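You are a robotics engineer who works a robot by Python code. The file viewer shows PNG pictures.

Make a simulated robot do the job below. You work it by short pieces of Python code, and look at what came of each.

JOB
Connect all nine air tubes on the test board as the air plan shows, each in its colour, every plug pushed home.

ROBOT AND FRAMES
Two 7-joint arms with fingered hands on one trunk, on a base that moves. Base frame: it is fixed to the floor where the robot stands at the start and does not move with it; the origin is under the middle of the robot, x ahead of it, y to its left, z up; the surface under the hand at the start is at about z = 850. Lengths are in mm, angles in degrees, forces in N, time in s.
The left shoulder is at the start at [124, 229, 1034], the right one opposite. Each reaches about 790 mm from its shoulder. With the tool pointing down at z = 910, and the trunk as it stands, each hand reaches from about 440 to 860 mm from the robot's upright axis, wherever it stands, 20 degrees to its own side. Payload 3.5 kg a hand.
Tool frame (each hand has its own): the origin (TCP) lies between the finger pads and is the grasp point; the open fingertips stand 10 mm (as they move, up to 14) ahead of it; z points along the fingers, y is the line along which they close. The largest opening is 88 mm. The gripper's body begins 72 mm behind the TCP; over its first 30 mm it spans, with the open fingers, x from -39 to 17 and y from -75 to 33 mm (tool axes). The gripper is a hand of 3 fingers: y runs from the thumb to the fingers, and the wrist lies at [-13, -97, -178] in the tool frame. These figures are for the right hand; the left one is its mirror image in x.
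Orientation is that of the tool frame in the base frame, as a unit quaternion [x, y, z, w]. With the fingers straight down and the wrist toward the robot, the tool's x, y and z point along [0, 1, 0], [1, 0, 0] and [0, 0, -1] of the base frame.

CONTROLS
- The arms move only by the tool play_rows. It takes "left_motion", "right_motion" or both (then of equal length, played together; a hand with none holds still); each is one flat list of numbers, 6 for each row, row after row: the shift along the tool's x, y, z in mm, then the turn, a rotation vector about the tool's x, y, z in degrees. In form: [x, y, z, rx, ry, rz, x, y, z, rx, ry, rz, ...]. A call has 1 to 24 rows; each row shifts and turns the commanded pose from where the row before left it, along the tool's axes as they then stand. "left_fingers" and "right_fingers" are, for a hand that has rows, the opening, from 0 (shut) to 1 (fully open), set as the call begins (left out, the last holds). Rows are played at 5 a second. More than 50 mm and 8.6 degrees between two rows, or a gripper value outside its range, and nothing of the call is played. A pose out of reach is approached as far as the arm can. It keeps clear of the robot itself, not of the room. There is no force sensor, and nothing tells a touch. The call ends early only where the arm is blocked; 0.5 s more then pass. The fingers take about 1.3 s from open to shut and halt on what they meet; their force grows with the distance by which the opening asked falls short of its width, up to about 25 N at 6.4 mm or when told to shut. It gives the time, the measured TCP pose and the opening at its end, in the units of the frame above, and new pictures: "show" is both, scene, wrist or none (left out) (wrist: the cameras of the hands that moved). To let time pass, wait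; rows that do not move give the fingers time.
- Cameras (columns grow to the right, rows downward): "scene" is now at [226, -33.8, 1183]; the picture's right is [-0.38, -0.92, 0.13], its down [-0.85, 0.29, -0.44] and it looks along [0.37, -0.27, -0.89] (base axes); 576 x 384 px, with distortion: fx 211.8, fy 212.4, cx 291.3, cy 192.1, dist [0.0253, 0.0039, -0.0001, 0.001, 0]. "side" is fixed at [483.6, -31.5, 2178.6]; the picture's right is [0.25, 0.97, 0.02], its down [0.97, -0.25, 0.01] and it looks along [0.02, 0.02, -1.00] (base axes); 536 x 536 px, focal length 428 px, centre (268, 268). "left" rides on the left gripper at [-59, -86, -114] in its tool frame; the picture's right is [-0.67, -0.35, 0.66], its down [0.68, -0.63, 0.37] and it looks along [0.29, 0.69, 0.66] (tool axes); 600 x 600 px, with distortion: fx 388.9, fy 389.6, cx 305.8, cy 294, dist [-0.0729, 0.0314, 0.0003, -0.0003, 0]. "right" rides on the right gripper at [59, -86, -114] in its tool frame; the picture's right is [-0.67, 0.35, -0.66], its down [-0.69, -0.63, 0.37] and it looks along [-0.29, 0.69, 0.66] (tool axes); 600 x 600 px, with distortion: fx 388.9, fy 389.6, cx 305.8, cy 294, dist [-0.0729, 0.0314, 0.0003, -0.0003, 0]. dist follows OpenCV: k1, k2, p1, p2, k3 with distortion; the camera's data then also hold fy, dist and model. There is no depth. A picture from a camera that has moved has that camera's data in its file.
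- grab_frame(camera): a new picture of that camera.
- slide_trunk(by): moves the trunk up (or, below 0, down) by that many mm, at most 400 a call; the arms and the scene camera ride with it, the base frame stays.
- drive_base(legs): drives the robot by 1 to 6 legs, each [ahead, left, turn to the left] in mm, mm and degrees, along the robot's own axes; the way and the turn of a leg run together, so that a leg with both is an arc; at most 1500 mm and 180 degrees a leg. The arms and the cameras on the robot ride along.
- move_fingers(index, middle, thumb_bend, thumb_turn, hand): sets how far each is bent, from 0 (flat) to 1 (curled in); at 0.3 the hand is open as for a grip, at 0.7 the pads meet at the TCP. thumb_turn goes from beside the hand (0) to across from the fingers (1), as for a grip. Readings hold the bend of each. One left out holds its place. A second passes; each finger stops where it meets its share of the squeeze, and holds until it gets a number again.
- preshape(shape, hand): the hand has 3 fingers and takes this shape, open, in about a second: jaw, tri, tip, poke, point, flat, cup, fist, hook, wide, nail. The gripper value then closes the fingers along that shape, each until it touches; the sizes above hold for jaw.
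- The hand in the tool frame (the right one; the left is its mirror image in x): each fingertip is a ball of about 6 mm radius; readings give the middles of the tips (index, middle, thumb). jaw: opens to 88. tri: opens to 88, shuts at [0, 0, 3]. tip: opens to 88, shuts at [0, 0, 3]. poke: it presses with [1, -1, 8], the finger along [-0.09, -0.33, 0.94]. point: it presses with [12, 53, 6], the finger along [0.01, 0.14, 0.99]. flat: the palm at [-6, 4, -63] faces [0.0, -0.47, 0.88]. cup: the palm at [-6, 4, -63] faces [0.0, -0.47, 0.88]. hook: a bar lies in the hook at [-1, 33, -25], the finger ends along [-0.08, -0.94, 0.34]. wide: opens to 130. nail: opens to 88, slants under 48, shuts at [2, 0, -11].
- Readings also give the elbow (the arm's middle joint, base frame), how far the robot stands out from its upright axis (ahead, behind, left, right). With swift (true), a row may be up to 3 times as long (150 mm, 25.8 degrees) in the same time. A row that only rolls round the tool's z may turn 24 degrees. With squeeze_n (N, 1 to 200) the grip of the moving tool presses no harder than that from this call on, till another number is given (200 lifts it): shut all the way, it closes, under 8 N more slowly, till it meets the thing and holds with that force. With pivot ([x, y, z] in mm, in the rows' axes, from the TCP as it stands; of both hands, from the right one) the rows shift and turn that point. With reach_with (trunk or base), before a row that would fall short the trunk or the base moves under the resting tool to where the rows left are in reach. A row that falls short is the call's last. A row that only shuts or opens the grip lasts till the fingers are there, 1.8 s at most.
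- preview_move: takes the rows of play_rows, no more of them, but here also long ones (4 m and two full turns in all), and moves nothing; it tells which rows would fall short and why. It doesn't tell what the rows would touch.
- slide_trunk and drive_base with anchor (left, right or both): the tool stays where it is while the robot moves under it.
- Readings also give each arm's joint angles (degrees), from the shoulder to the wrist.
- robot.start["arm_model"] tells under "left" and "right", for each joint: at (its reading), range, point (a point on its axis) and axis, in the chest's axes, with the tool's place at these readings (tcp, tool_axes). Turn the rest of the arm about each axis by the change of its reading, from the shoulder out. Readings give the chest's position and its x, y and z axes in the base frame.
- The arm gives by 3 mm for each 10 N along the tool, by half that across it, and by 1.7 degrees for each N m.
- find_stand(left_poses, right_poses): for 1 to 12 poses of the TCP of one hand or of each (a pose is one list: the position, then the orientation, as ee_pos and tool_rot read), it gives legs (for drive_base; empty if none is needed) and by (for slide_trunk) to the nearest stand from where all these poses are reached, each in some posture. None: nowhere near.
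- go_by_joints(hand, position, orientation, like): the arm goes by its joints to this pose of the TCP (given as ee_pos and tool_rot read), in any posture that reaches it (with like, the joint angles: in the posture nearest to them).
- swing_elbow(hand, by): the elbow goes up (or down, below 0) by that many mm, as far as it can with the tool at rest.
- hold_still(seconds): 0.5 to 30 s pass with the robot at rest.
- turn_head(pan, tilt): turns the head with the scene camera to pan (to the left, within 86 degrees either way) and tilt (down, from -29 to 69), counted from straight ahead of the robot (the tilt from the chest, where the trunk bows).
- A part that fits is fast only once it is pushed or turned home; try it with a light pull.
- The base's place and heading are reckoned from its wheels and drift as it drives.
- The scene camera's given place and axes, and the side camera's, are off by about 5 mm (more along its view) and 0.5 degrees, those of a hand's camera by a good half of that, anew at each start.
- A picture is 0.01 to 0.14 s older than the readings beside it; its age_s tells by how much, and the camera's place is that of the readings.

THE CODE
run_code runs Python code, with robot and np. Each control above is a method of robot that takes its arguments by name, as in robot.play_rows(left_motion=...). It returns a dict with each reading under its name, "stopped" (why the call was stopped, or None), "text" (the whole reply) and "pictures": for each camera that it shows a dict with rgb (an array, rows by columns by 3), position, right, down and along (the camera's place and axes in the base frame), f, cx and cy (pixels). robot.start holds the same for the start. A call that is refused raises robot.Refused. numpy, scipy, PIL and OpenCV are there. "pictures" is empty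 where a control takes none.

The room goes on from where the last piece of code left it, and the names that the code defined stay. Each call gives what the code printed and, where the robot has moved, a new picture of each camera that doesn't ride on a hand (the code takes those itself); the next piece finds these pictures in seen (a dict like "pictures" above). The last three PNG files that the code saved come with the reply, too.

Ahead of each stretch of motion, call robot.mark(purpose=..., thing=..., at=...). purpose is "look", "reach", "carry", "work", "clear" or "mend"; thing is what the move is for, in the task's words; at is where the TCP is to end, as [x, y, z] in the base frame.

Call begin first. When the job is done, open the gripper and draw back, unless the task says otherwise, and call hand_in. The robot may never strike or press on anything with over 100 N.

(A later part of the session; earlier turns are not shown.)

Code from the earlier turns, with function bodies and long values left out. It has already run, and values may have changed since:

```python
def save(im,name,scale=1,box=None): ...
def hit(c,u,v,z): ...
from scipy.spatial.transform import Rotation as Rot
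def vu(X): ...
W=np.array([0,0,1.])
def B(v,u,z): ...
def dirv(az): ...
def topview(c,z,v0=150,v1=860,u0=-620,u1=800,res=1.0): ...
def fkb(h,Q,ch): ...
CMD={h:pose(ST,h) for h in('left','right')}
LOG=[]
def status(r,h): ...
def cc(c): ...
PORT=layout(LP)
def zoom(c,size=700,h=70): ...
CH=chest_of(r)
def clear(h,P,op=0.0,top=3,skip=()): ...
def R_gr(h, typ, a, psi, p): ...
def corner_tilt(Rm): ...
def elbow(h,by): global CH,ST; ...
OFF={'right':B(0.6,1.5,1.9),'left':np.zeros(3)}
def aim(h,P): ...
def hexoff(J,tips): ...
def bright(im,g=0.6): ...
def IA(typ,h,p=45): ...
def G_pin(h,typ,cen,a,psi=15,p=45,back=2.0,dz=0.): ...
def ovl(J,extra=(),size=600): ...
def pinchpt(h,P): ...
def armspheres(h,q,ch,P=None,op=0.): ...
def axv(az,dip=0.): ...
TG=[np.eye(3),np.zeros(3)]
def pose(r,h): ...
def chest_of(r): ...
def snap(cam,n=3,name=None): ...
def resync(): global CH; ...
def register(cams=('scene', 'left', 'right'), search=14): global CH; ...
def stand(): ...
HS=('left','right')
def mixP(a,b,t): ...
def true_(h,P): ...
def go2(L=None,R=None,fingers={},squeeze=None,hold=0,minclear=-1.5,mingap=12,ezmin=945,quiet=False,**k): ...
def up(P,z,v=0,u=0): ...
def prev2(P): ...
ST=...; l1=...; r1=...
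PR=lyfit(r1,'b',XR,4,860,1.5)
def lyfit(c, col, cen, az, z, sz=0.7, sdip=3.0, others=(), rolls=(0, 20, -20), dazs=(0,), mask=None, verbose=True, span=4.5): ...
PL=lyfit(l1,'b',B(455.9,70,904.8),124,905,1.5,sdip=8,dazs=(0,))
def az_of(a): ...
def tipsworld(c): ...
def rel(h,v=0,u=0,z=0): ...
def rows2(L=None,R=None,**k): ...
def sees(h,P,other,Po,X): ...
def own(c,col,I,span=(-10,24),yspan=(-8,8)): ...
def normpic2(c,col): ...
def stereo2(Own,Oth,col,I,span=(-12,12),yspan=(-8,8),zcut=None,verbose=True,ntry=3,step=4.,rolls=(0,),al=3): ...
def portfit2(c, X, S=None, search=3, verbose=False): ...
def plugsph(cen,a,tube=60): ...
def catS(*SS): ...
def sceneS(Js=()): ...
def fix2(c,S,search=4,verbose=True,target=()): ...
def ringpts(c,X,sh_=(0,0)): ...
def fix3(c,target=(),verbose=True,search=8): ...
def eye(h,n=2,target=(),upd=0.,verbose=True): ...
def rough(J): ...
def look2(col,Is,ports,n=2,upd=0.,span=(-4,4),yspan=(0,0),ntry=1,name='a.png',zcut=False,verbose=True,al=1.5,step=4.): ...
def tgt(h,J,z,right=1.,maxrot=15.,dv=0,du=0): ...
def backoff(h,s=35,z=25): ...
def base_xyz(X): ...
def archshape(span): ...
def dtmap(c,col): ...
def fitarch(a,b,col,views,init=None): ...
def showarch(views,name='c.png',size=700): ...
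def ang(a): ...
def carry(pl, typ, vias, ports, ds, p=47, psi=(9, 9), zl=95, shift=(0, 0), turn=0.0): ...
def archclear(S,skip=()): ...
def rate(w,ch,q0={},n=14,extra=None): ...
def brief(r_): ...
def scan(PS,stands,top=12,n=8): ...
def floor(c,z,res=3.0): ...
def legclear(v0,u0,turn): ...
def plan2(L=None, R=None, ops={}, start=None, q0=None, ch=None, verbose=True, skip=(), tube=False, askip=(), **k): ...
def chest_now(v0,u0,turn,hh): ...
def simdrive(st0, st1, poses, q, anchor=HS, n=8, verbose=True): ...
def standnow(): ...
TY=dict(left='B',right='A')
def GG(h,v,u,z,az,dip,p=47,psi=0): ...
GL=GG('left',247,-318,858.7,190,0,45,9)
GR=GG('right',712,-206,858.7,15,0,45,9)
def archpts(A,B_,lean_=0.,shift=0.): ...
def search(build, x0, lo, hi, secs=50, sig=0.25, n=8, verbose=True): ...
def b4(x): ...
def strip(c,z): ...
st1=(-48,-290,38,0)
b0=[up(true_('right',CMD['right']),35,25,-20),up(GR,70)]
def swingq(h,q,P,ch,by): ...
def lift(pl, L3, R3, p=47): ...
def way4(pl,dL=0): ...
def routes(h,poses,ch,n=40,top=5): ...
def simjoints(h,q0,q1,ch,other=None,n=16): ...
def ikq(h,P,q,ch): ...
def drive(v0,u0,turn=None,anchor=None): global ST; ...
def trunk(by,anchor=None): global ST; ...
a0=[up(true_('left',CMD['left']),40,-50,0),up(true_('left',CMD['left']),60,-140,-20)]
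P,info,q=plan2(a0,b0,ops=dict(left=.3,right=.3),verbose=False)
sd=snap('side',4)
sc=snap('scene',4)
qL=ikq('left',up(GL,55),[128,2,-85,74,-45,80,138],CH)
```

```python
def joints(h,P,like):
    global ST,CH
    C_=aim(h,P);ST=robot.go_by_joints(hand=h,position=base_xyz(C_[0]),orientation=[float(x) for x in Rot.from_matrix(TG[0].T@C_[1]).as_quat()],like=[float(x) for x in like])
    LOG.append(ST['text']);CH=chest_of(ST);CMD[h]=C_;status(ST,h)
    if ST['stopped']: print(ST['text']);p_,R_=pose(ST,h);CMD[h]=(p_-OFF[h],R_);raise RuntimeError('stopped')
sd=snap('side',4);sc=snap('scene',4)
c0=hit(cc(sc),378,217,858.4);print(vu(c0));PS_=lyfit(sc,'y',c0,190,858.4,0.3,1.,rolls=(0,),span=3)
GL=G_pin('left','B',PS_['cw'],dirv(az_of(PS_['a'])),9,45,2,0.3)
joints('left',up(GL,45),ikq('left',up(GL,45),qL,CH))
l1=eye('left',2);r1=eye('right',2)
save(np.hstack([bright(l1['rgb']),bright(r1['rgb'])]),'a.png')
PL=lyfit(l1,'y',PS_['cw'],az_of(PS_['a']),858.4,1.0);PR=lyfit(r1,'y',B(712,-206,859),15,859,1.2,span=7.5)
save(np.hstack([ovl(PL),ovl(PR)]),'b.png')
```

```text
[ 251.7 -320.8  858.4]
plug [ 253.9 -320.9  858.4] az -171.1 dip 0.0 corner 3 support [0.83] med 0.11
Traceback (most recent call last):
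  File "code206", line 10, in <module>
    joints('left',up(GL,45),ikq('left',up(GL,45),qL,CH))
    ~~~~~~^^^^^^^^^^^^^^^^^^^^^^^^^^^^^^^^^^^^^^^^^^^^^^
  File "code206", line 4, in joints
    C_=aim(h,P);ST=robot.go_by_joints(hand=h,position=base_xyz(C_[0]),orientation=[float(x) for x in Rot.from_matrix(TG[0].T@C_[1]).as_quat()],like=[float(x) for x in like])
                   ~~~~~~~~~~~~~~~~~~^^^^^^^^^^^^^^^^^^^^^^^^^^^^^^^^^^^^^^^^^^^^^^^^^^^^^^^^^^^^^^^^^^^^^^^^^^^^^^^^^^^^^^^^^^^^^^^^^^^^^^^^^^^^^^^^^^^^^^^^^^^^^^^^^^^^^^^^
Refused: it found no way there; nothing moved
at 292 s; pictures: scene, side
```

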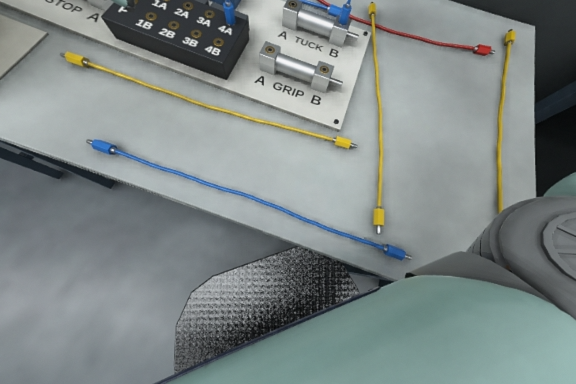

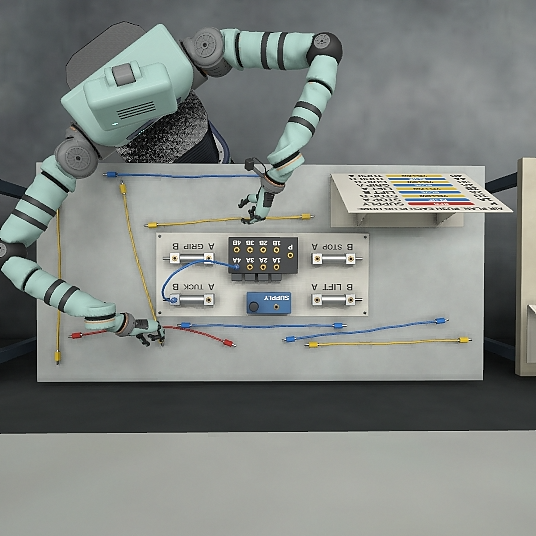

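```python
q0_=np.array(ST['left_joint angles']);qT=ikq('left',up(GL,45),qL,CH)
for t in(0.8,0.7,0.6):
    qm=q0_*(1-t)+qT*t;tt,RR,_,_=fkb('left',qm[None],CH);Pm=(tt[0]+B(-35,30,-25),RR[0]);qm=ikq('left',Pm,qm,CH);print(t,vu(Pm[0]),qm.round())
    simjoints('left',q0_,qm,CH,armspheres('right',ST['right_joint angles'],CH))
    plan2([up(GL,45),GL],None,ops=dict(left=.3),start=dict(left=Pm,right=true_('right',CMD['right'])),q0=dict(left=qm,right=ST['right_joint angles']))
    try: joints('left',Pm,qm);break
    except robot.Refused as e: print('refused',e)
P,info,_=plan2([up(GL,45),GL],None,ops=dict(left=.3));prev2(P)
```

```text
0.8 [ 287.8 -284.9  982.4] [120.  24. -85.  94. -10.  50. 120.]
   joints: arch,clear,card,self,gap,ez,wall [17, 116, 154, 120, 77, 1092, 402] tcp [[338, 50, 1016], [411, 12, 1041], [443, -62, 1070], [423, -157, 1078], [363, -240, 1047], [288, -285, 982]]
   left {'err': 0.0, 'mg': 21, 'ez': 1102, 'card': 213, 'self': 55, 'clear': ('index/table', -1.8, 7), 'q': [133, -2, -100, 73, -27, 74, 125], 'arch': (77, '4A-TUCKB', 1), 'archend': 124}
   {'gap': (61, 5), 'rows': 7}
left vu [ 288.  -284.1  983.1] meas-cmd(vu) [-0.5  0.1  0.7] rot [0.  0.2 0.3] w 24.5 q [122  24 -85  95  -9  49 120] elbow [ 167.6  116.1 1096. ] t 295.0 stopped: None
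   left {'err': 0.0, 'mg': 21, 'ez': 1101, 'card': 213, 'self': 51, 'clear': ('index/table', -1.8, 7), 'q': [134, -2, -100, 72, -26, 74, 125], 'arch': (77, '4A-TUCKB', 1), 'archend': 124}
   {'gap': (58, 5), 'rows': 7}
every row is in reach
at 295 s; pictures: scene, side
```

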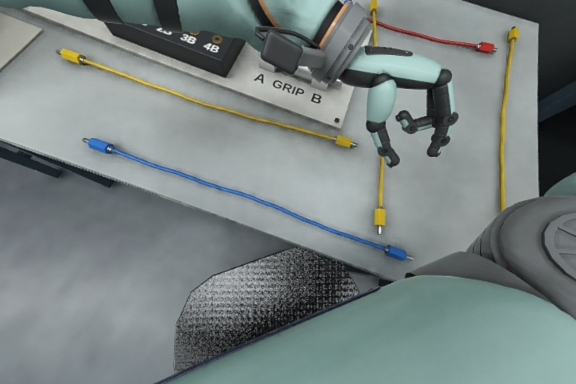

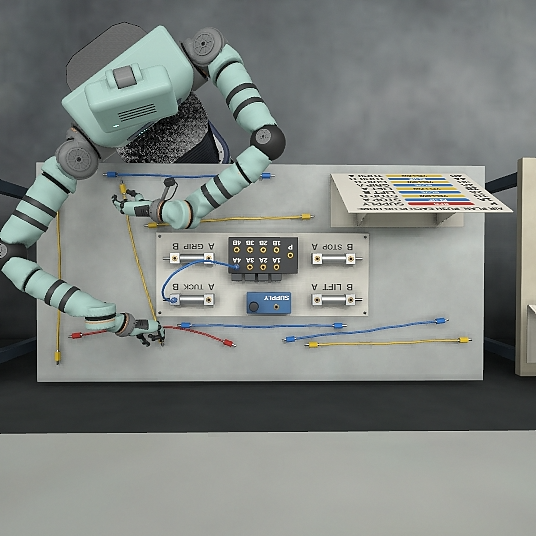

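```python
r1=eye('right',2);PR=lyfit(r1,'y',B(712,-206,859),15,859,1.2,span=7.5)
GR=G_pin('right','A',PR['cw'],dirv(az_of(PR['a'])),9,45,2,0.3)
go2([up(GL,35)],[up(GR,35)],fingers=dict(left=.29,right=.29))
l1=eye('left',2,upd=.5);r1=eye('right',2,upd=.5);sc=snap('scene',4)
save(np.hstack([bright(l1['rgb']),bright(r1['rgb'])]),'a.png')
PL=lyfit(l1,'y',PS_['cw'],az_of(PS_['a']),858.4,1.0);PR=lyfit(r1,'y',PR['cw'],15,859,1.2)
save(np.hstack([ovl(PL),ovl(PR)]),'b.png')
```

```text
right fix (array([-0.5, -0.2, -0.4]), array([-0.03, -0.  ,  0.04]), 'TUCKA(-0.0,-0.1)')
   true-cmd [0.8 0.7 2.3]
plug [ 709.5 -207.2  860. ] az 13.5 dip 2.3 corner 2 support [0.88, 0.89, 0.88] med 0.16
left vu [ 258.8 -319.   895.3] meas-cmd(vu) [0.1 1.1 0. ] rot [-0.1  0.   0.2] w 24.5 q [119   0 -77  74 -61  84 144] elbow [ 212.7   11.5 1047. ] t 297.3 stopped: None
right vu [ 706.4 -207.6  896.6] meas-cmd(vu) [1.3 0.3 1.8] rot [-0.1  0.1  0. ] w 25.3 q [ 80  95 -61 100 100 -43 -42] elbow [ 453.9 -551.1 1065.3] t 297.3 stopped: None
left fix none
   true-cmd [-0.5  1.1 -0.6]
right fix none
   true-cmd [1.2 0.9 2.8]
plug [ 250.7 -320.8  858.5] az -170.0 dip -0.5 corner -1 support [0.51, 0.52, 0.51] med 0.15
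plug [ 710.1 -205.9  859.6] az 13.3 dip 2.3 corner 1 support [0.91, 0.89, 0.91] med 0.11
at 297 s; pictures: scene, side, a.png, b.png
```

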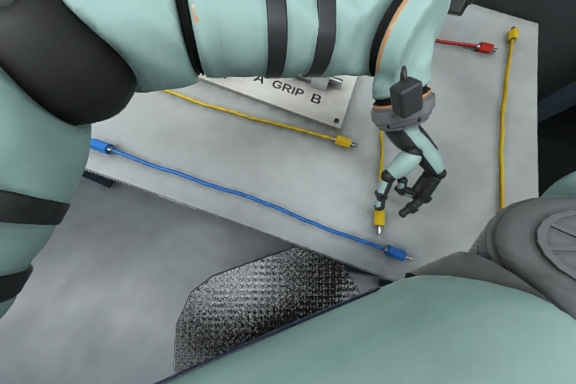

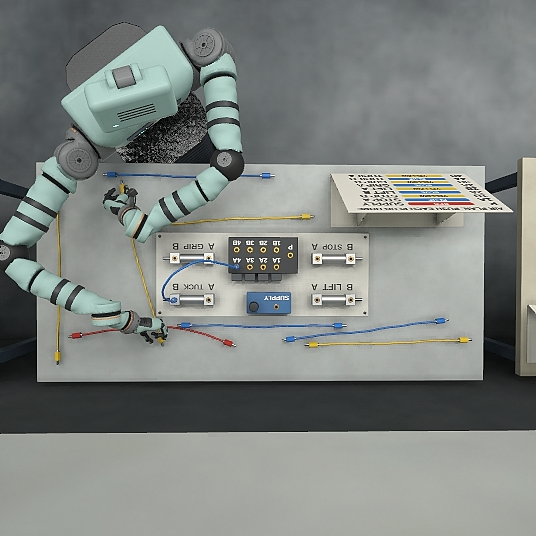

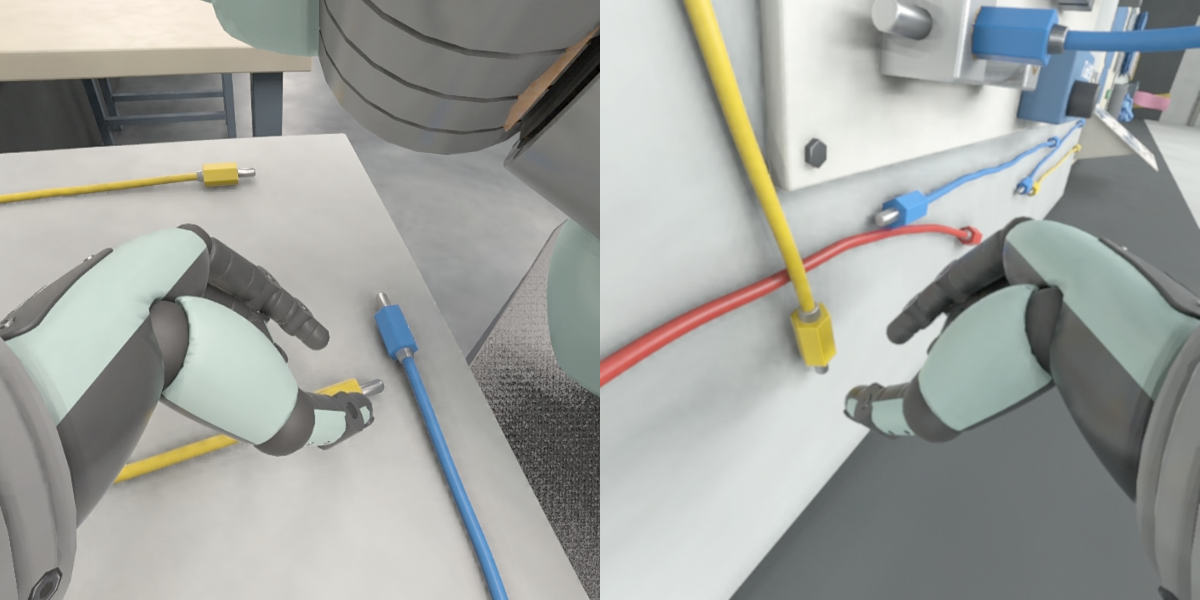

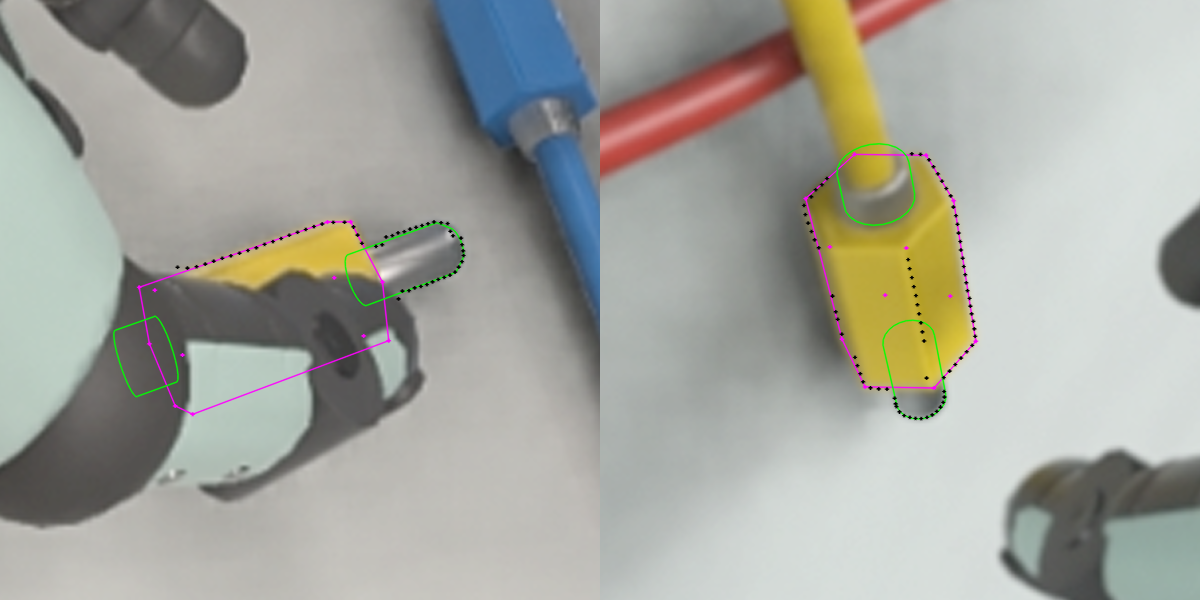

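```python
def pick_psi(P_,h,typ,floor_z=851.):
    # roll that meets a pair of flats as nearly as the table allows
    lim=np.degrees(np.arcsin(np.clip((P_['cw'][2]-floor_z-6+1.0)/15,0.16,0.4)));ct=corner_tilt(P_['Rw']);out=[]
    for psi in np.arange(-lim,lim+.1,1.):
        R=R_gr(h,typ,P_['a'],psi,45);l=np.cross(W,P_['a']);y=R[:,1]*np.sign(R[:,1]@l);t=np.degrees(np.arcsin(y[2]));out.append((abs((t-ct+30)%60-30)+(1.5 if psi>0 else 0),psi))
    return max(out)[1]
def descend(col,PP,C,dz=-1.0,p=45):
    G={}
    for h in PP:
        OFF[h]=OFF[h]*0.3+0.7*C[h]['off'];psi=pick_psi(PP[h],h,TY[h]);a=PP[h]['a'];a=axv(az_of(a),max(0,np.degrees(np.arcsin(-a[2]))))
        G[h]=G_pin(h,TY[h],PP[h]['cw']-(C[h]['off']-OFF[h]),a,psi,p,2,dz);print(h,'psi %.0f'%psi,clear(h,G[h],0.27,2))
    go2(*[[up(G[h],13),G[h]] if h in G else None for h in HS],minclear=-4,dp=18);return G
def checkgrasp(col,PP):
    out={};ims=[]
    for h in PP:
        c=eye(h,2,verbose=False);P_=lyfit(c,col,PP[h]['cw'],az_of(PP[h]['a']),PP[h]['cw'][2],1.2,sdip=4,mask='own',rolls=(corner_tilt(PP[h]['Rw']),),span=3,verbose=False);a=PP[h]['a'];d=P_['cw']-pinchpt(h,c['tool'])
        out[h]=np.array([d@a,d@np.cross(W,a),d[2]]);print(h,'plug-pinch (along,left,up)',out[h].round(1),'sup %.2f'%P_['sup'],'tip z',tipsworld(c)[[0,2],2].round(1),'true-cmd',vu(c['off']));ims.append(ovl(P_))
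    save(np.hstack(ims),'a.png');return out
def close(hs=HS):
    rows2(*[[rel(h)] if h in hs else None for h in HS],fingers={h:0 for h in hs},squeeze=25,quiet=True);ok=True
    for h in hs:
        T_=np.array(ST[h+'_fingertips']);d=np.linalg.norm(T_[0]-T_[2]);print(h,'tips',T_[[0,2]].tolist(),'apart %.1f'%d,'w',ST[h+'_grip_width']);ok&=19.5<d<24.5
    return ok
PP=dict(left=PL,right=PR);G=descend('y',PP,dict(left=l1,right=r1));e=checkgrasp('y',PP)
if all(abs(x[2])<1.6 and abs(x[1])<3.5 and -1.5<x[0]<5.5 for x in e.values()):
    close();l3=eye('left',1);r3=eye('right',1);save(np.hstack([bright(zoom(l3,650,75)),bright(zoom(r3,650,75))]),'b.png')
```

```text
left psi -10 [('thumb/table', -2.2), ('index/table', 3.7)]
right psi 13 [('index/table', -3.2), ('thumb/table', 6.4)]
left vu [ 253.5 -321.7  861.4] meas-cmd(vu) [-1.7 -0.5  1.6] rot [ 0.2 -0.1  0.1] w 24.7 q [103   3 -75  81 -60  73 135] elbow [200.2  46.9 974.8] t 298.6 stopped: None
right vu [ 706.6 -206.5  862.7] meas-cmd(vu) [1.3 0.4 4.9] rot [-0.  -0.3  0.1] w 25.2 q [ 79  92 -62  99  96 -46 -40] elbow [ 460.7 -542.5 1051.3] t 298.6 stopped: None
left plug-pinch (along,left,up) [-0.2 -2.1  0.5] sup 0.84 tip z [862.2 858.2] true-cmd [-1.7 -0.6  2.2]
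right plug-pinch (along,left,up) [ 1.6 -0.6 -2.1] sup 0.81 tip z [859.5 868. ] true-cmd [0.6 1.2 6.9]
at 299 s; pictures: scene, side, a.png
```

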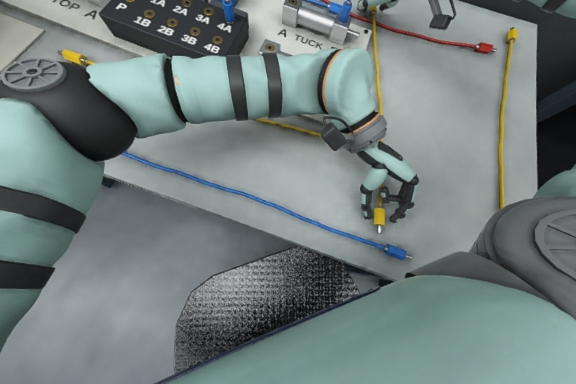

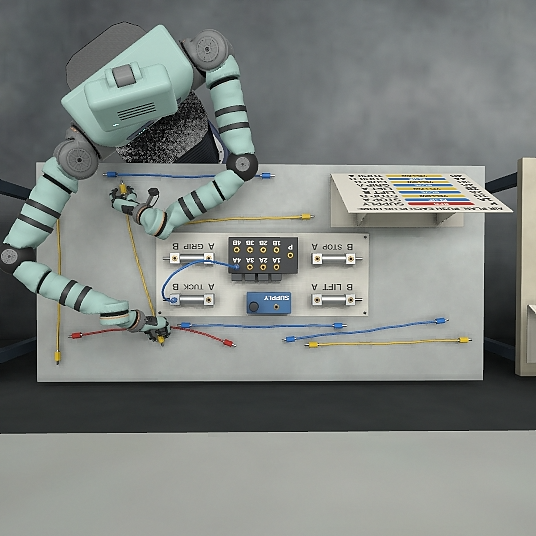

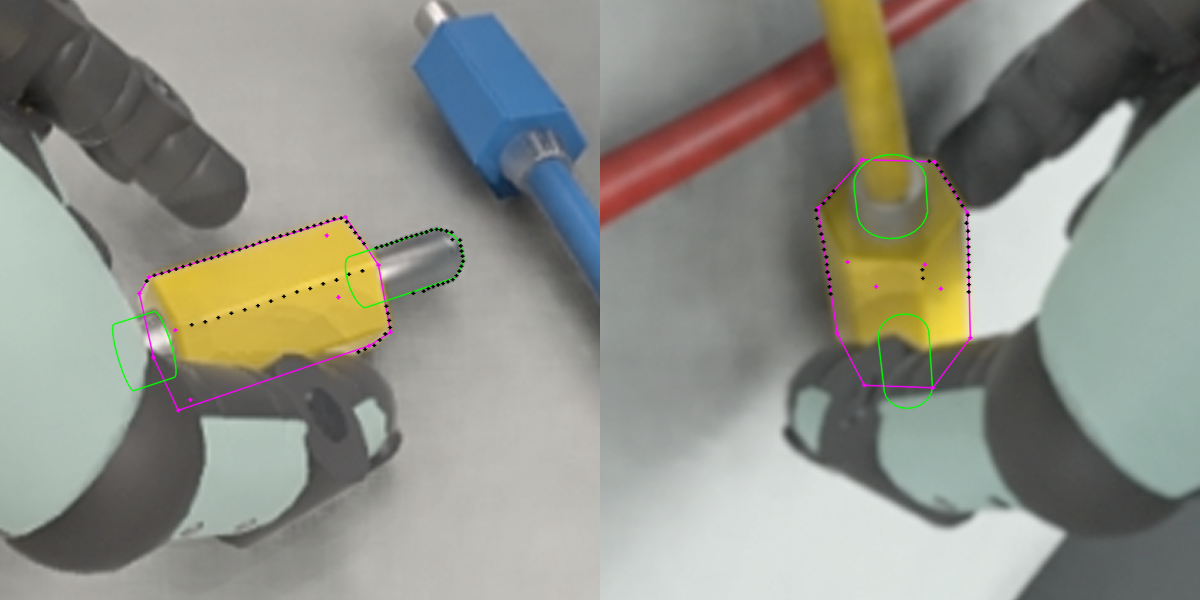

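```python
ok=close();l3=eye('left',1);r3=eye('right',1);save(np.hstack([bright(zoom(l3,650,75)),bright(zoom(r3,650,75))]),'b.png')
OFF['left']=B(-0.7,0,0.5);OFF['right']=B(0.8,0.7,2.6)
pl=dict(left=(PL['cw'],az_of(PL['a']),-10),right=(PR['cw'],az_of(PR['a']),13));w4=way4(pl,-8)
P,info,q=plan2(w4['left'],w4['right'],tube=True,dp=36,dr=7.5);prev2(P)
```

```text
left tips [[-1.2, 8.8, 2.5], [-2.9, -11.7, 1.8]] apart 20.6 w 10.1
right tips [[0.9, 10.8, 3.5], [-0.8, -10.3, 2.0]] apart 21.2 w 7.5
left fix none
   true-cmd [-1.9 -0.5  1.8]
right fix none
   true-cmd [0.4 0.5 5.2]
   left {'err': 0.0, 'mg': 28, 'ez': 994, 'card': 116, 'self': 103, 'clear': ('thumb/table', 15.3, 1), 'q': [98, 48, -61, 90, -75, 60, 65], 'arch': (43, '4A-TUCKB', 24), 'archend': 43}
   right {'err': 0.0, 'mg': 6, 'ez': 942, 'card': 467, 'self': 211, 'clear': ('index/table', 15.1, 1), 'q': [78, 45, -10, 56, 134, -113, 38], 'arch': (28, '4A-TUCKB', 24), 'archend': 28}
   {'gap': (68, 2), 'rows': 24, 'tube': [(470,), (469,), (465,), (461,), (457,), (454,), (451,), (447,), (444,), (442,), (437,), (433,), (420,), (397,), (374,), (352, 47), (330, 41), (310, 39), (291, 49), (274, 54), (257, 57), (239, 56), (216, 54), (186, 48), (172, 44)]}
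every row is in reach
at 300 s; pictures: scene, side, b.png
```

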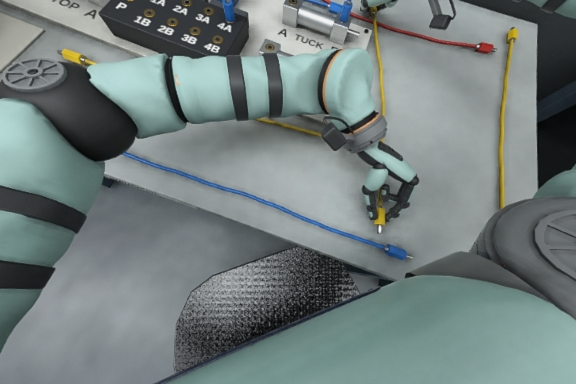

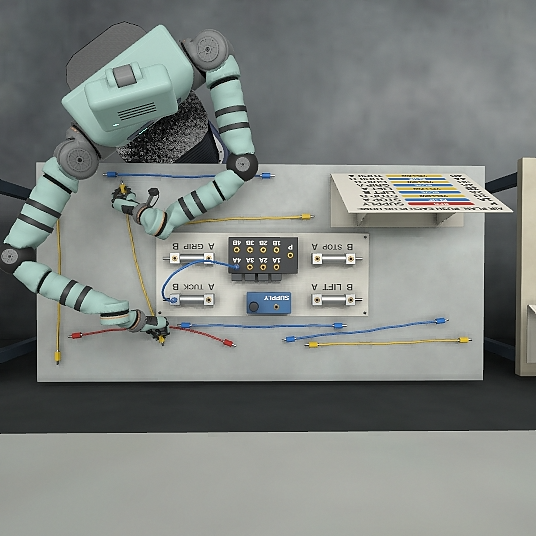

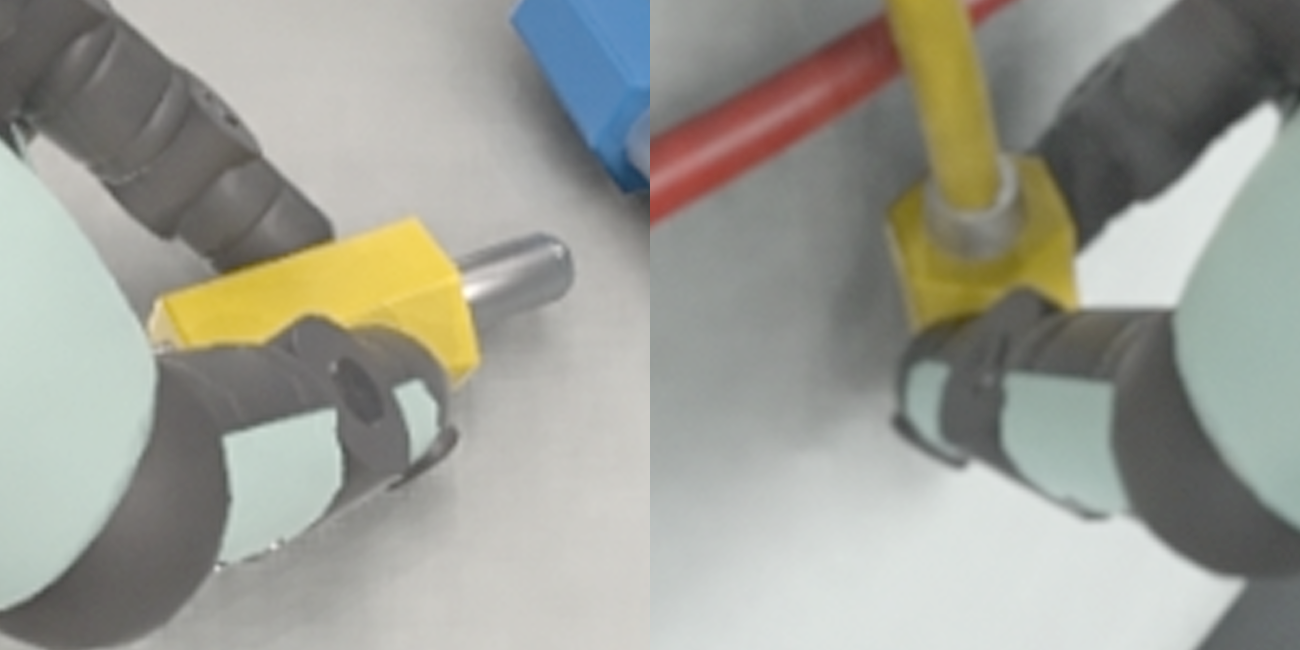

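```python
robot.mark(purpose='carry',thing='yellow tube to 4B and TUCK A',at=base_xyz(PORT['TUCKA']+W*30))
midw={h:mixP(w4[h][4],w4[h][5],0.5) for h in HS}
go2(w4['left'][:5]+[midw['left']],w4['right'][:5]+[midw['right']],dp=36,dr=7.5,ezmin=925)
l4=snap('left',1);r4=snap('right',1);save(np.hstack([bright(l4['rgb']),bright(r4['rgb'])]),'a.png')
for h in HS: print(np.array(ST[h+'_fingertips'])[[0,2]].tolist())
```

```text
left vu [ 382.2 -123.4  975.2] meas-cmd(vu) [-0.2 -0.7  0. ] rot [ 0.2 -0.2  0.2] w 0.0 q [114  34 -63  91 -76  78  74] elbow [ 132.2  168.2 1079.1] t 304.4 stopped: None
right vu [ 697.1 -318.4  973.2] meas-cmd(vu) [-0.8  2.5  0.4] rot [ 0.  -0.2 -0.1] w 6.9 q [ 80  94 -51  59 165 -96   9] elbow [ 457.6 -549.3 1068.5] t 304.4 stopped: None
[[-3.2, -7.1, -0.7], [6.1, 3.4, 0.4]]
[[0.8, 11.0, 3.6], [3.1, -11.2, 3.0]]
at 306 s; pictures: scene, side, a.png
```

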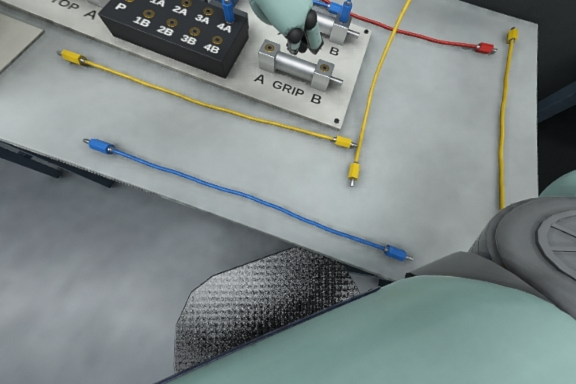

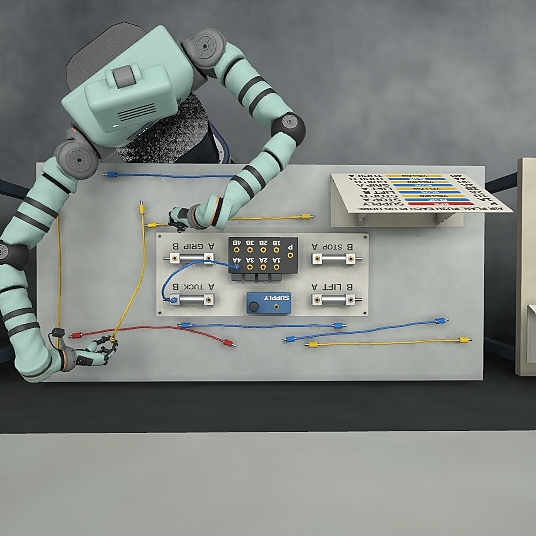

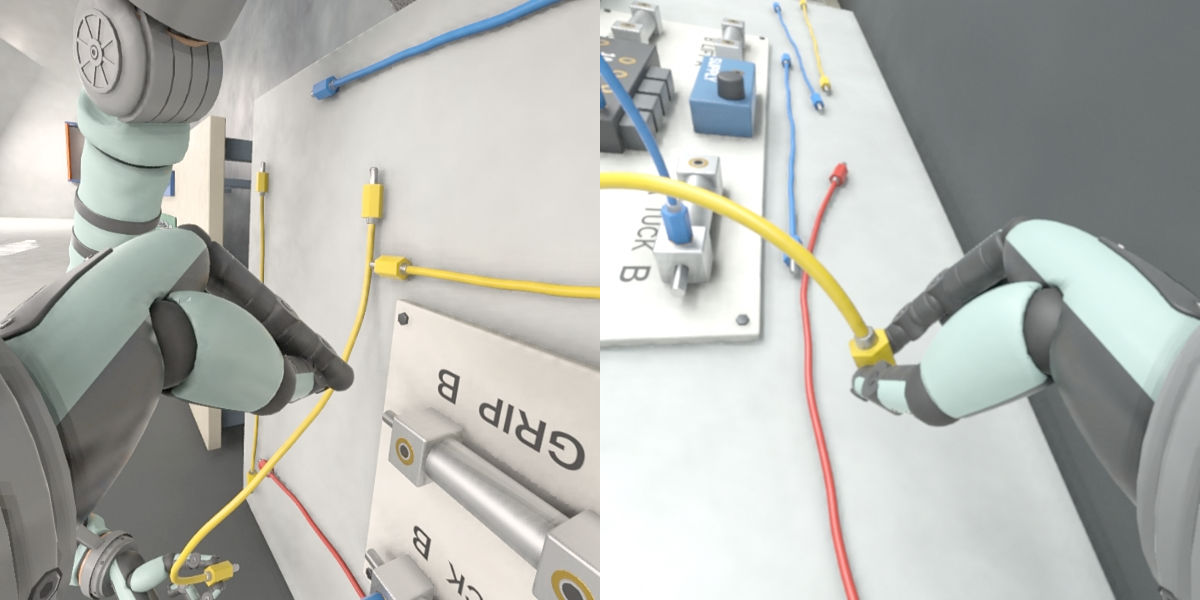

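```python
J3=stereo2(l3,None,'y',IA('B','left',45),(-8,8),(-8,8),rolls=(0,15,-15))
print(hexoff(J3,np.array(l3['tips'])[[0,2]]),'centre',vu(J3['cw']),'corner tilt %.0f'%corner_tilt(J3['Rw']))
J3r=stereo2(r3,None,'y',IA('A','right',45),(-4,4),(-4,4),rolls=(0,15,-15));print(hexoff(J3r,np.array(r3['tips'])[[0,2]]),'corner tilt %.0f'%corner_tilt(J3r['Rw']))
r4=eye('right',1);J4=stereo2(r4,None,'y',IA('A','right',60),(-16,24),(-4,4),rolls=(0,15,-15));print(hexoff(J4,np.array(r4['tips'])[[0,2]]))
save(np.hstack([ovl(J3,size=520),ovl(J3r,size=520),ovl(J4,size=520)]),'a.png')
```

```text
left in hand: pitch 46.5 yaw 0.0 along 0.3 out 0.6 y -1.2 support [0.9] med 0.09 [80] lean [-80.3  -9.5] alts []
('off flat centre', array([-1.9,  4.6]), 'along', array([0.1, 0.8]), 'r', array([10.1, 11. ])) centre [ 250.6 -321.3  859.1] corner tilt -1
right in hand: pitch 44.9 yaw 6.1 along 0.5 out 1.2 y -0.7 support [0.87] med 0.15 [29] lean [70.4 19.2] alts []
('off flat centre', array([ 2.8, -0.5]), 'along', array([ 0.8, -1.3]), 'r', array([11.4,  9.9])) corner tilt 5
right fix (array([-0.7, -0.4, -0.4]), array([-0.05,  0.02,  0.08]), 'TUCKA(-0.0,0.0)')
   true-cmd [-0.4  4.   1.4]
right in hand: pitch 64.3 yaw -5.0 along 0.4 out 2.4 y -0.5 support [0.83] med 0.13 [40] lean [ 24.7 -23. ] alts [[-0.1, -1.8, 0.8], [-0.1, -1.0, 0.6]]
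('off flat centre', array([2.6, 0. ]), 'along', array([-1.4, -1.8]), 'r', array([11.6, 10.9]))
at 308 s; pictures: a.png
```

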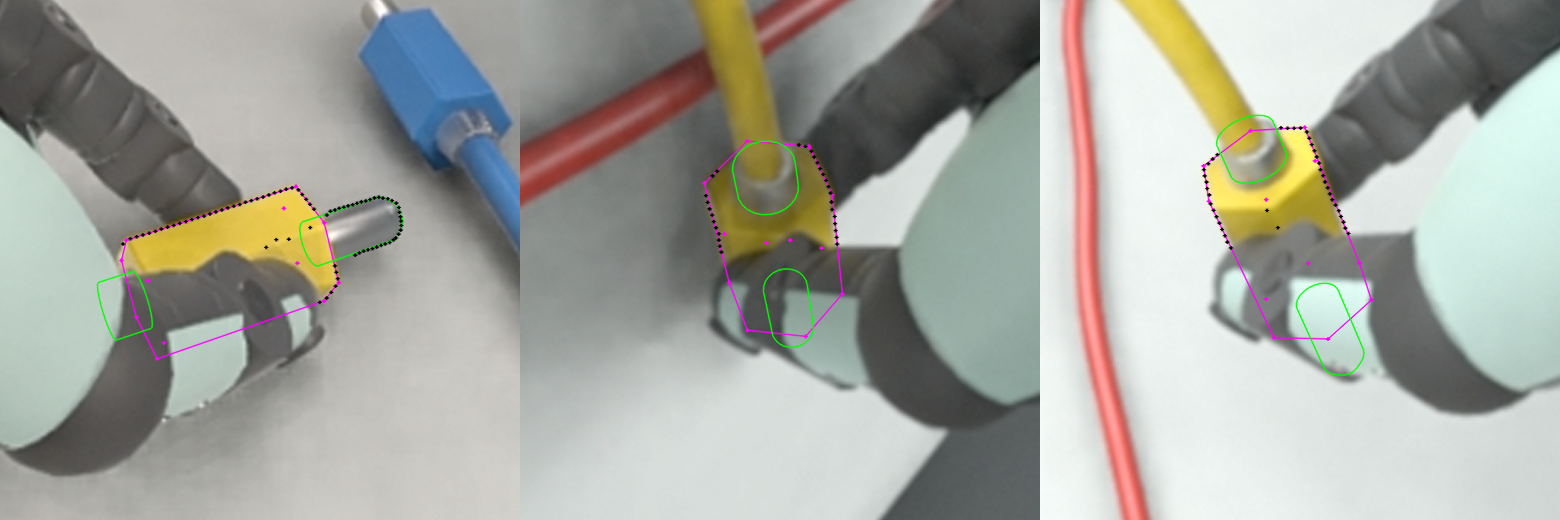

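```python
sc=snap('scene',3);c0=hit(cc(sc),353,173,858.4);PS_=lyfit(sc,'y',c0,180,858.4,0.3,1.,rolls=(0,),span=3)
GL=G_pin('left','B',PS_['cw'],dirv(az_of(PS_['a'])),10,45,2,0)
cR=PS_['cw']+dirv(-10)*462;cR[2]=859.3;print(vu(cR));GR=G_pin('right','A',cR,dirv(-12),0,43,2,0)
wl=[mixP(true_('left',CMD['left']),up(GL,90),0.6),up(GL,40),up(GL,40)];wr=[mixP(true_('right',CMD['right']),up(GR,30),0.65),up(GR,10),GR]
P,info,q=plan2(wl,wr,ops=dict(left=.3))
if prev2(P):
    robot.mark(purpose='mend',thing='near plug of the yellow tube, which slipped out',at=base_xyz(GL[0]))
    go2(wl,wr,fingers=dict(left=.29),hold=2,ezmin=925)
    l1=eye('left',2);r1=eye('right',2);sc=snap('scene',3)
    PS_=lyfit(sc,'y',PS_['cw'],180,858.4,0.3,1.,rolls=(0,),span=6);PL=lyfit(l1,'y',PS_['cw'],az_of(PS_['a']),858.4,1.0,mask='own')
    J4=stereo2(r1,None,'y',IA('A','right',48),(-8,16),(-4,4),rolls=(0,15,-15));print(hexoff(J4,np.array(r1['tips'])[[0,2]]),vu(J4['cw']))
    save(np.hstack([ovl(PL),ovl(J4)]),'a.png');save(np.hstack([bright(l1['rgb']),bright(r1['rgb'])]),'b.png')
```

```text
plug [ 313.6 -263.   858.4] az -177.1 dip -0.0 corner -2 support [0.81] med 0.13
[ 768.3 -343.1  859.3]
   left {'err': 0.0, 'mg': 19, 'ez': 1055, 'card': 181, 'self': 82, 'clear': ('index/table', 37.6, 12), 'q': [123, -4, -83, 50, -63, 110, 114], 'arch': (24, '4A-TUCKB', 9), 'archend': 41}
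   right {'err': 0.0, 'mg': 5, 'ez': 1049, 'card': 679, 'self': 294, 'clear': ('index/table', 2.0, 12), 'q': [32, 101, -24, 96, 75, -29, -16], 'arch': (178, '4A-TUCKB', 11), 'archend': 179}
   {'gap': (141, 12), 'rows': 12}
left hand would fall short: row 11, 12 (row 11: the arm would meet the robot's body; short by 10.0 mm and 4.0 degrees; no clear posture reaches the last pose from here; it does with the base 100.0 mm ahead and 0.0 to the left; it does with the tool turned by [-3.0, -14.0, -3.0] degrees about the base axes; with reach_with the robot looks for a place from which the rows are in reach)
at 312 s; pictures: scene, side
```

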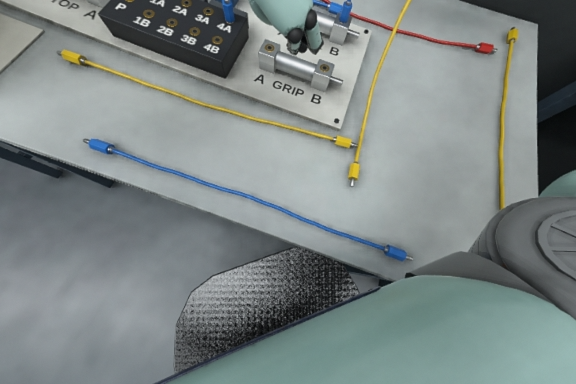

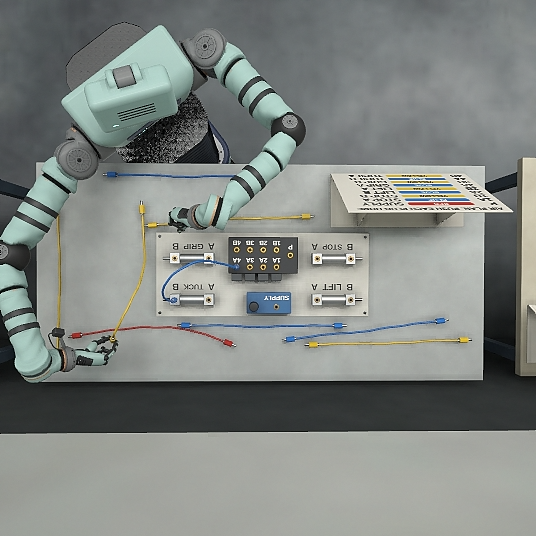

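```python
wl=[mixP(true_('left',CMD['left']),up(GL,90),0.4),mixP(true_('left',CMD['left']),up(GL,70),0.7)];wl.append(wl[-1])
go2(wl,wr,fingers=dict(left=.29),hold=3,ezmin=925)
r1=eye('right',2);sc=snap('scene',3)
J4=stereo2(r1,None,'y',IA('A','right',48),(-8,24),(-4,4),rolls=(0,15,-15));print(hexoff(J4,np.array(r1['tips'])[[0,2]]),vu(J4['cw']),r1['tips'].tolist())
PS_=lyfit(sc,'y',PS_['cw'],180,858.4,0.3,1.,rolls=(0,),span=6)
save(np.hstack([ovl(J4),ovl(PS_)]),'a.png')
for p_,psi in((45,10),(50,10),(55,10),(60,10),(50,6),(55,6)):
    GL=G_pin('left','B',PS_['cw'],dirv(az_of(PS_['a'])),psi,p_,2,0);P,info,q=plan2([up(GL,35),GL],None,ops=dict(left=.3),verbose=False);print(p_,psi,info['left']['q'],info['left']['ez'],info['left']['arch']);prev2(P)
```

```text
left vu [ 337.4 -223.2  942.7] meas-cmd(vu) [-0.2 -2.  -0.5] rot [0.1 0.1 0.1] w 24.5 q [127   9 -76  65 -67 101 106] elbow [ 199.5   38.5 1097.9] t 317.6 stopped: None
right vu [ 764.3 -340.   859.9] meas-cmd(vu) [0.3 2.8 1.2] rot [-0.2 -0.2 -0.1] w 7.8 q [ 53 106 -50  99  71 -23 -11] elbow [ 419.9 -598.7 1076.9] t 317.6 stopped: None
right fix none
   true-cmd [-0.3  2.1  3. ]
right in hand: pitch 46.6 yaw -0.5 along 0.6 out -1.4 y -0.3 support [0.74] med 0.07 [1] lean [ 77.1 -12.3] alts [[0.8, -1.9, 2.2], [0.4, 1.6, 2.8]]
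('off flat centre', array([ 4.3, -2. ]), 'along', array([-2.3, -0.7]), 'r', array([9.3, 7.7])) [ 765.9 -341.5  860.9] [[3.2, 8.2, 3.5], [-7.7, -2.2, -49.3], [-1.1, -8.0, 1.1]]
plug [ 305.7 -269.7  858.4] az 170.5 dip -0.0 corner -14 support [0.78] med 0.20
45 10 [124, -15, -89, 37, -69, 123, 94] 1031 (27, '4A-TUCKB', 1)
left hand would fall short: row 2, 3, 4 (row 2: the arm would meet the robot's body; short by 23.0 mm and 7.0 degrees; no clear posture reaches the last pose from here; it does with the base 0.0 mm ahead and -100.0 to the left; it does with the tool turned by [-12.0, -8.0, 6.0] degrees about the base axes; with reach_with the robot looks for a place from which the rows are in reach)
50 10 [124, -11, -87, 45, -68, 114, 99] 1041 (29, '4A-TUCKB', 1)
left hand would fall short: row 2, 3, 4 (row 2: the arm would meet the robot's body; short by 25.0 mm and 6.0 degrees; no clear posture reaches the last pose from here; it does with the base 0.0 mm ahead and -100.0 to the left; it does with the tool turned by [-6.0, -13.0, -3.0] degrees about the base axes; with reach_with the robot looks for a place from which the rows are in reach)
55 10 [124, -7, -85, 52, -68, 107, 103] 1050 (33, '4A-TUCKB', 1)
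left hand would fall short: row 2, 3 (row 2: the arm would meet the robot's body; short by 12.0 mm and 2.0 degrees; no clear posture reaches the last pose from here; it does with the base -71.0 mm ahead and -71.0 to the left; it does with the tool turned by [-6.0, -13.0, -3.0] degrees about the base axes; with reach_with the robot looks for a place from which the rows are in reach)
60 10 [124, -4, -83, 58, -69, 101, 106] 1057 (35, '4A-TUCKB', 1)
left hand would fall short: row 2, 3 (row 2: the arm would meet the robot's body; short by 12.0 mm and 2.0 degrees; no clear posture reaches the last pose from here; it does with the base -71.0 mm ahead and -71.0 to the left; it does with the tool turned by [-6.0, -13.0, -3.0] degrees about the base axes; with reach_with the robot looks for a place from which the rows are in reach)
50 6 [122, -10, -86, 46, -67, 113, 98] 1036 (28, '4A-TUCKB', 1)
left hand would fall short: row 2, 3 (row 2: the arm would meet the robot's body; short by 11.0 mm and 3.0 degrees; no clear posture reaches the last pose from here; it does with the base 0.0 mm ahead and -100.0 to the left; it does with the tool turned by [-6.0, -14.0, -2.0] degrees about the base axes; with reach_with the robot looks for a place from which the rows are in reach)
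55 6 [122, -6, -84, 53, -67, 106, 102] 1043 (31, '4A-TUCKB', 1)
left hand would fall short: row 2, 3 (row 2: the arm would meet the robot's body; short by 12.0 mm and 2.0 degrees; no clear posture reaches the last pose from here; it does with the base -71.0 mm ahead and -71.0 to the left; it does with the tool turned by [-6.0, -14.0, -2.0] degrees about the base axes; with reach_with the robot looks for a place from which the rows are in reach)
at 320 s; pictures: scene, side, a.png
```

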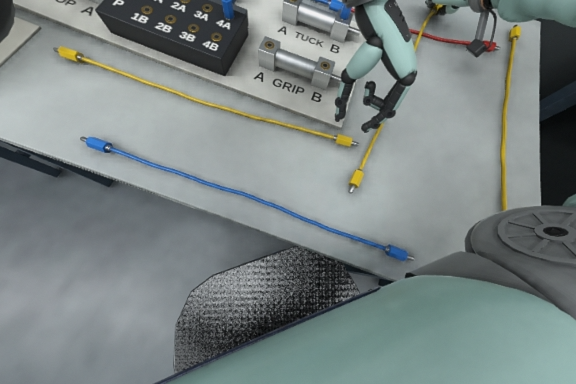

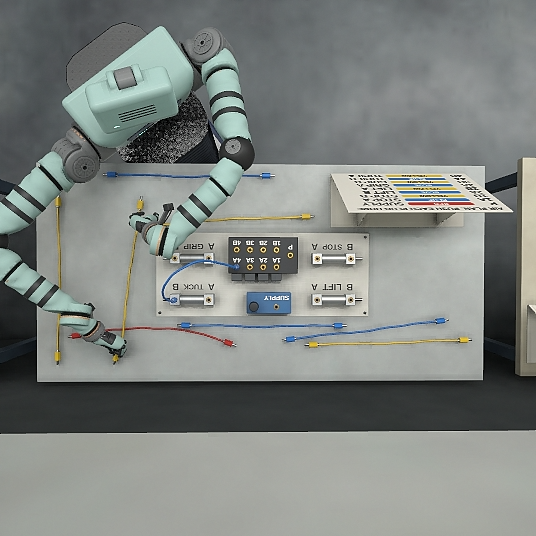

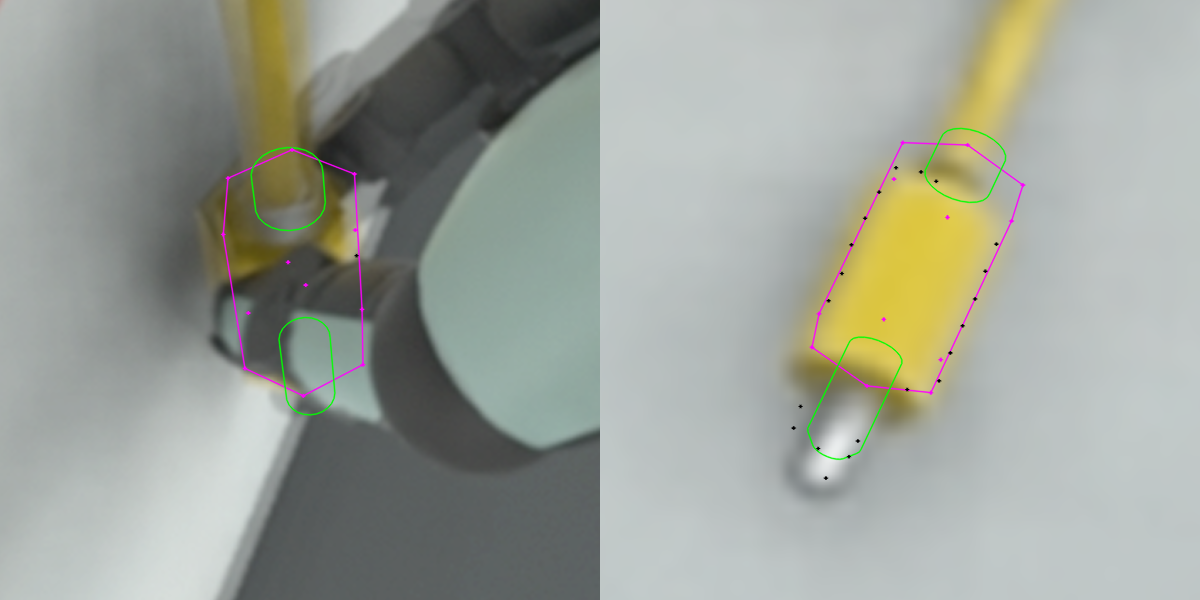

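```python
r_=robot.grab_frame(camera='right');print({k_:r_[k_] for k_ in r_ if k_.startswith('right_') or k_=='time_s'})
r1=snap('right',2);sd=snap('side',3);sc=snap('scene',3)
save(np.hstack([bright(r1['rgb']),bright(zoom(r1,600,75))]),'a.png');save(topview(cc(sd),858,170,850,-600,100,0.8),'b.png')
```

```text
{}
at 320 s; pictures: a.png, b.png
```

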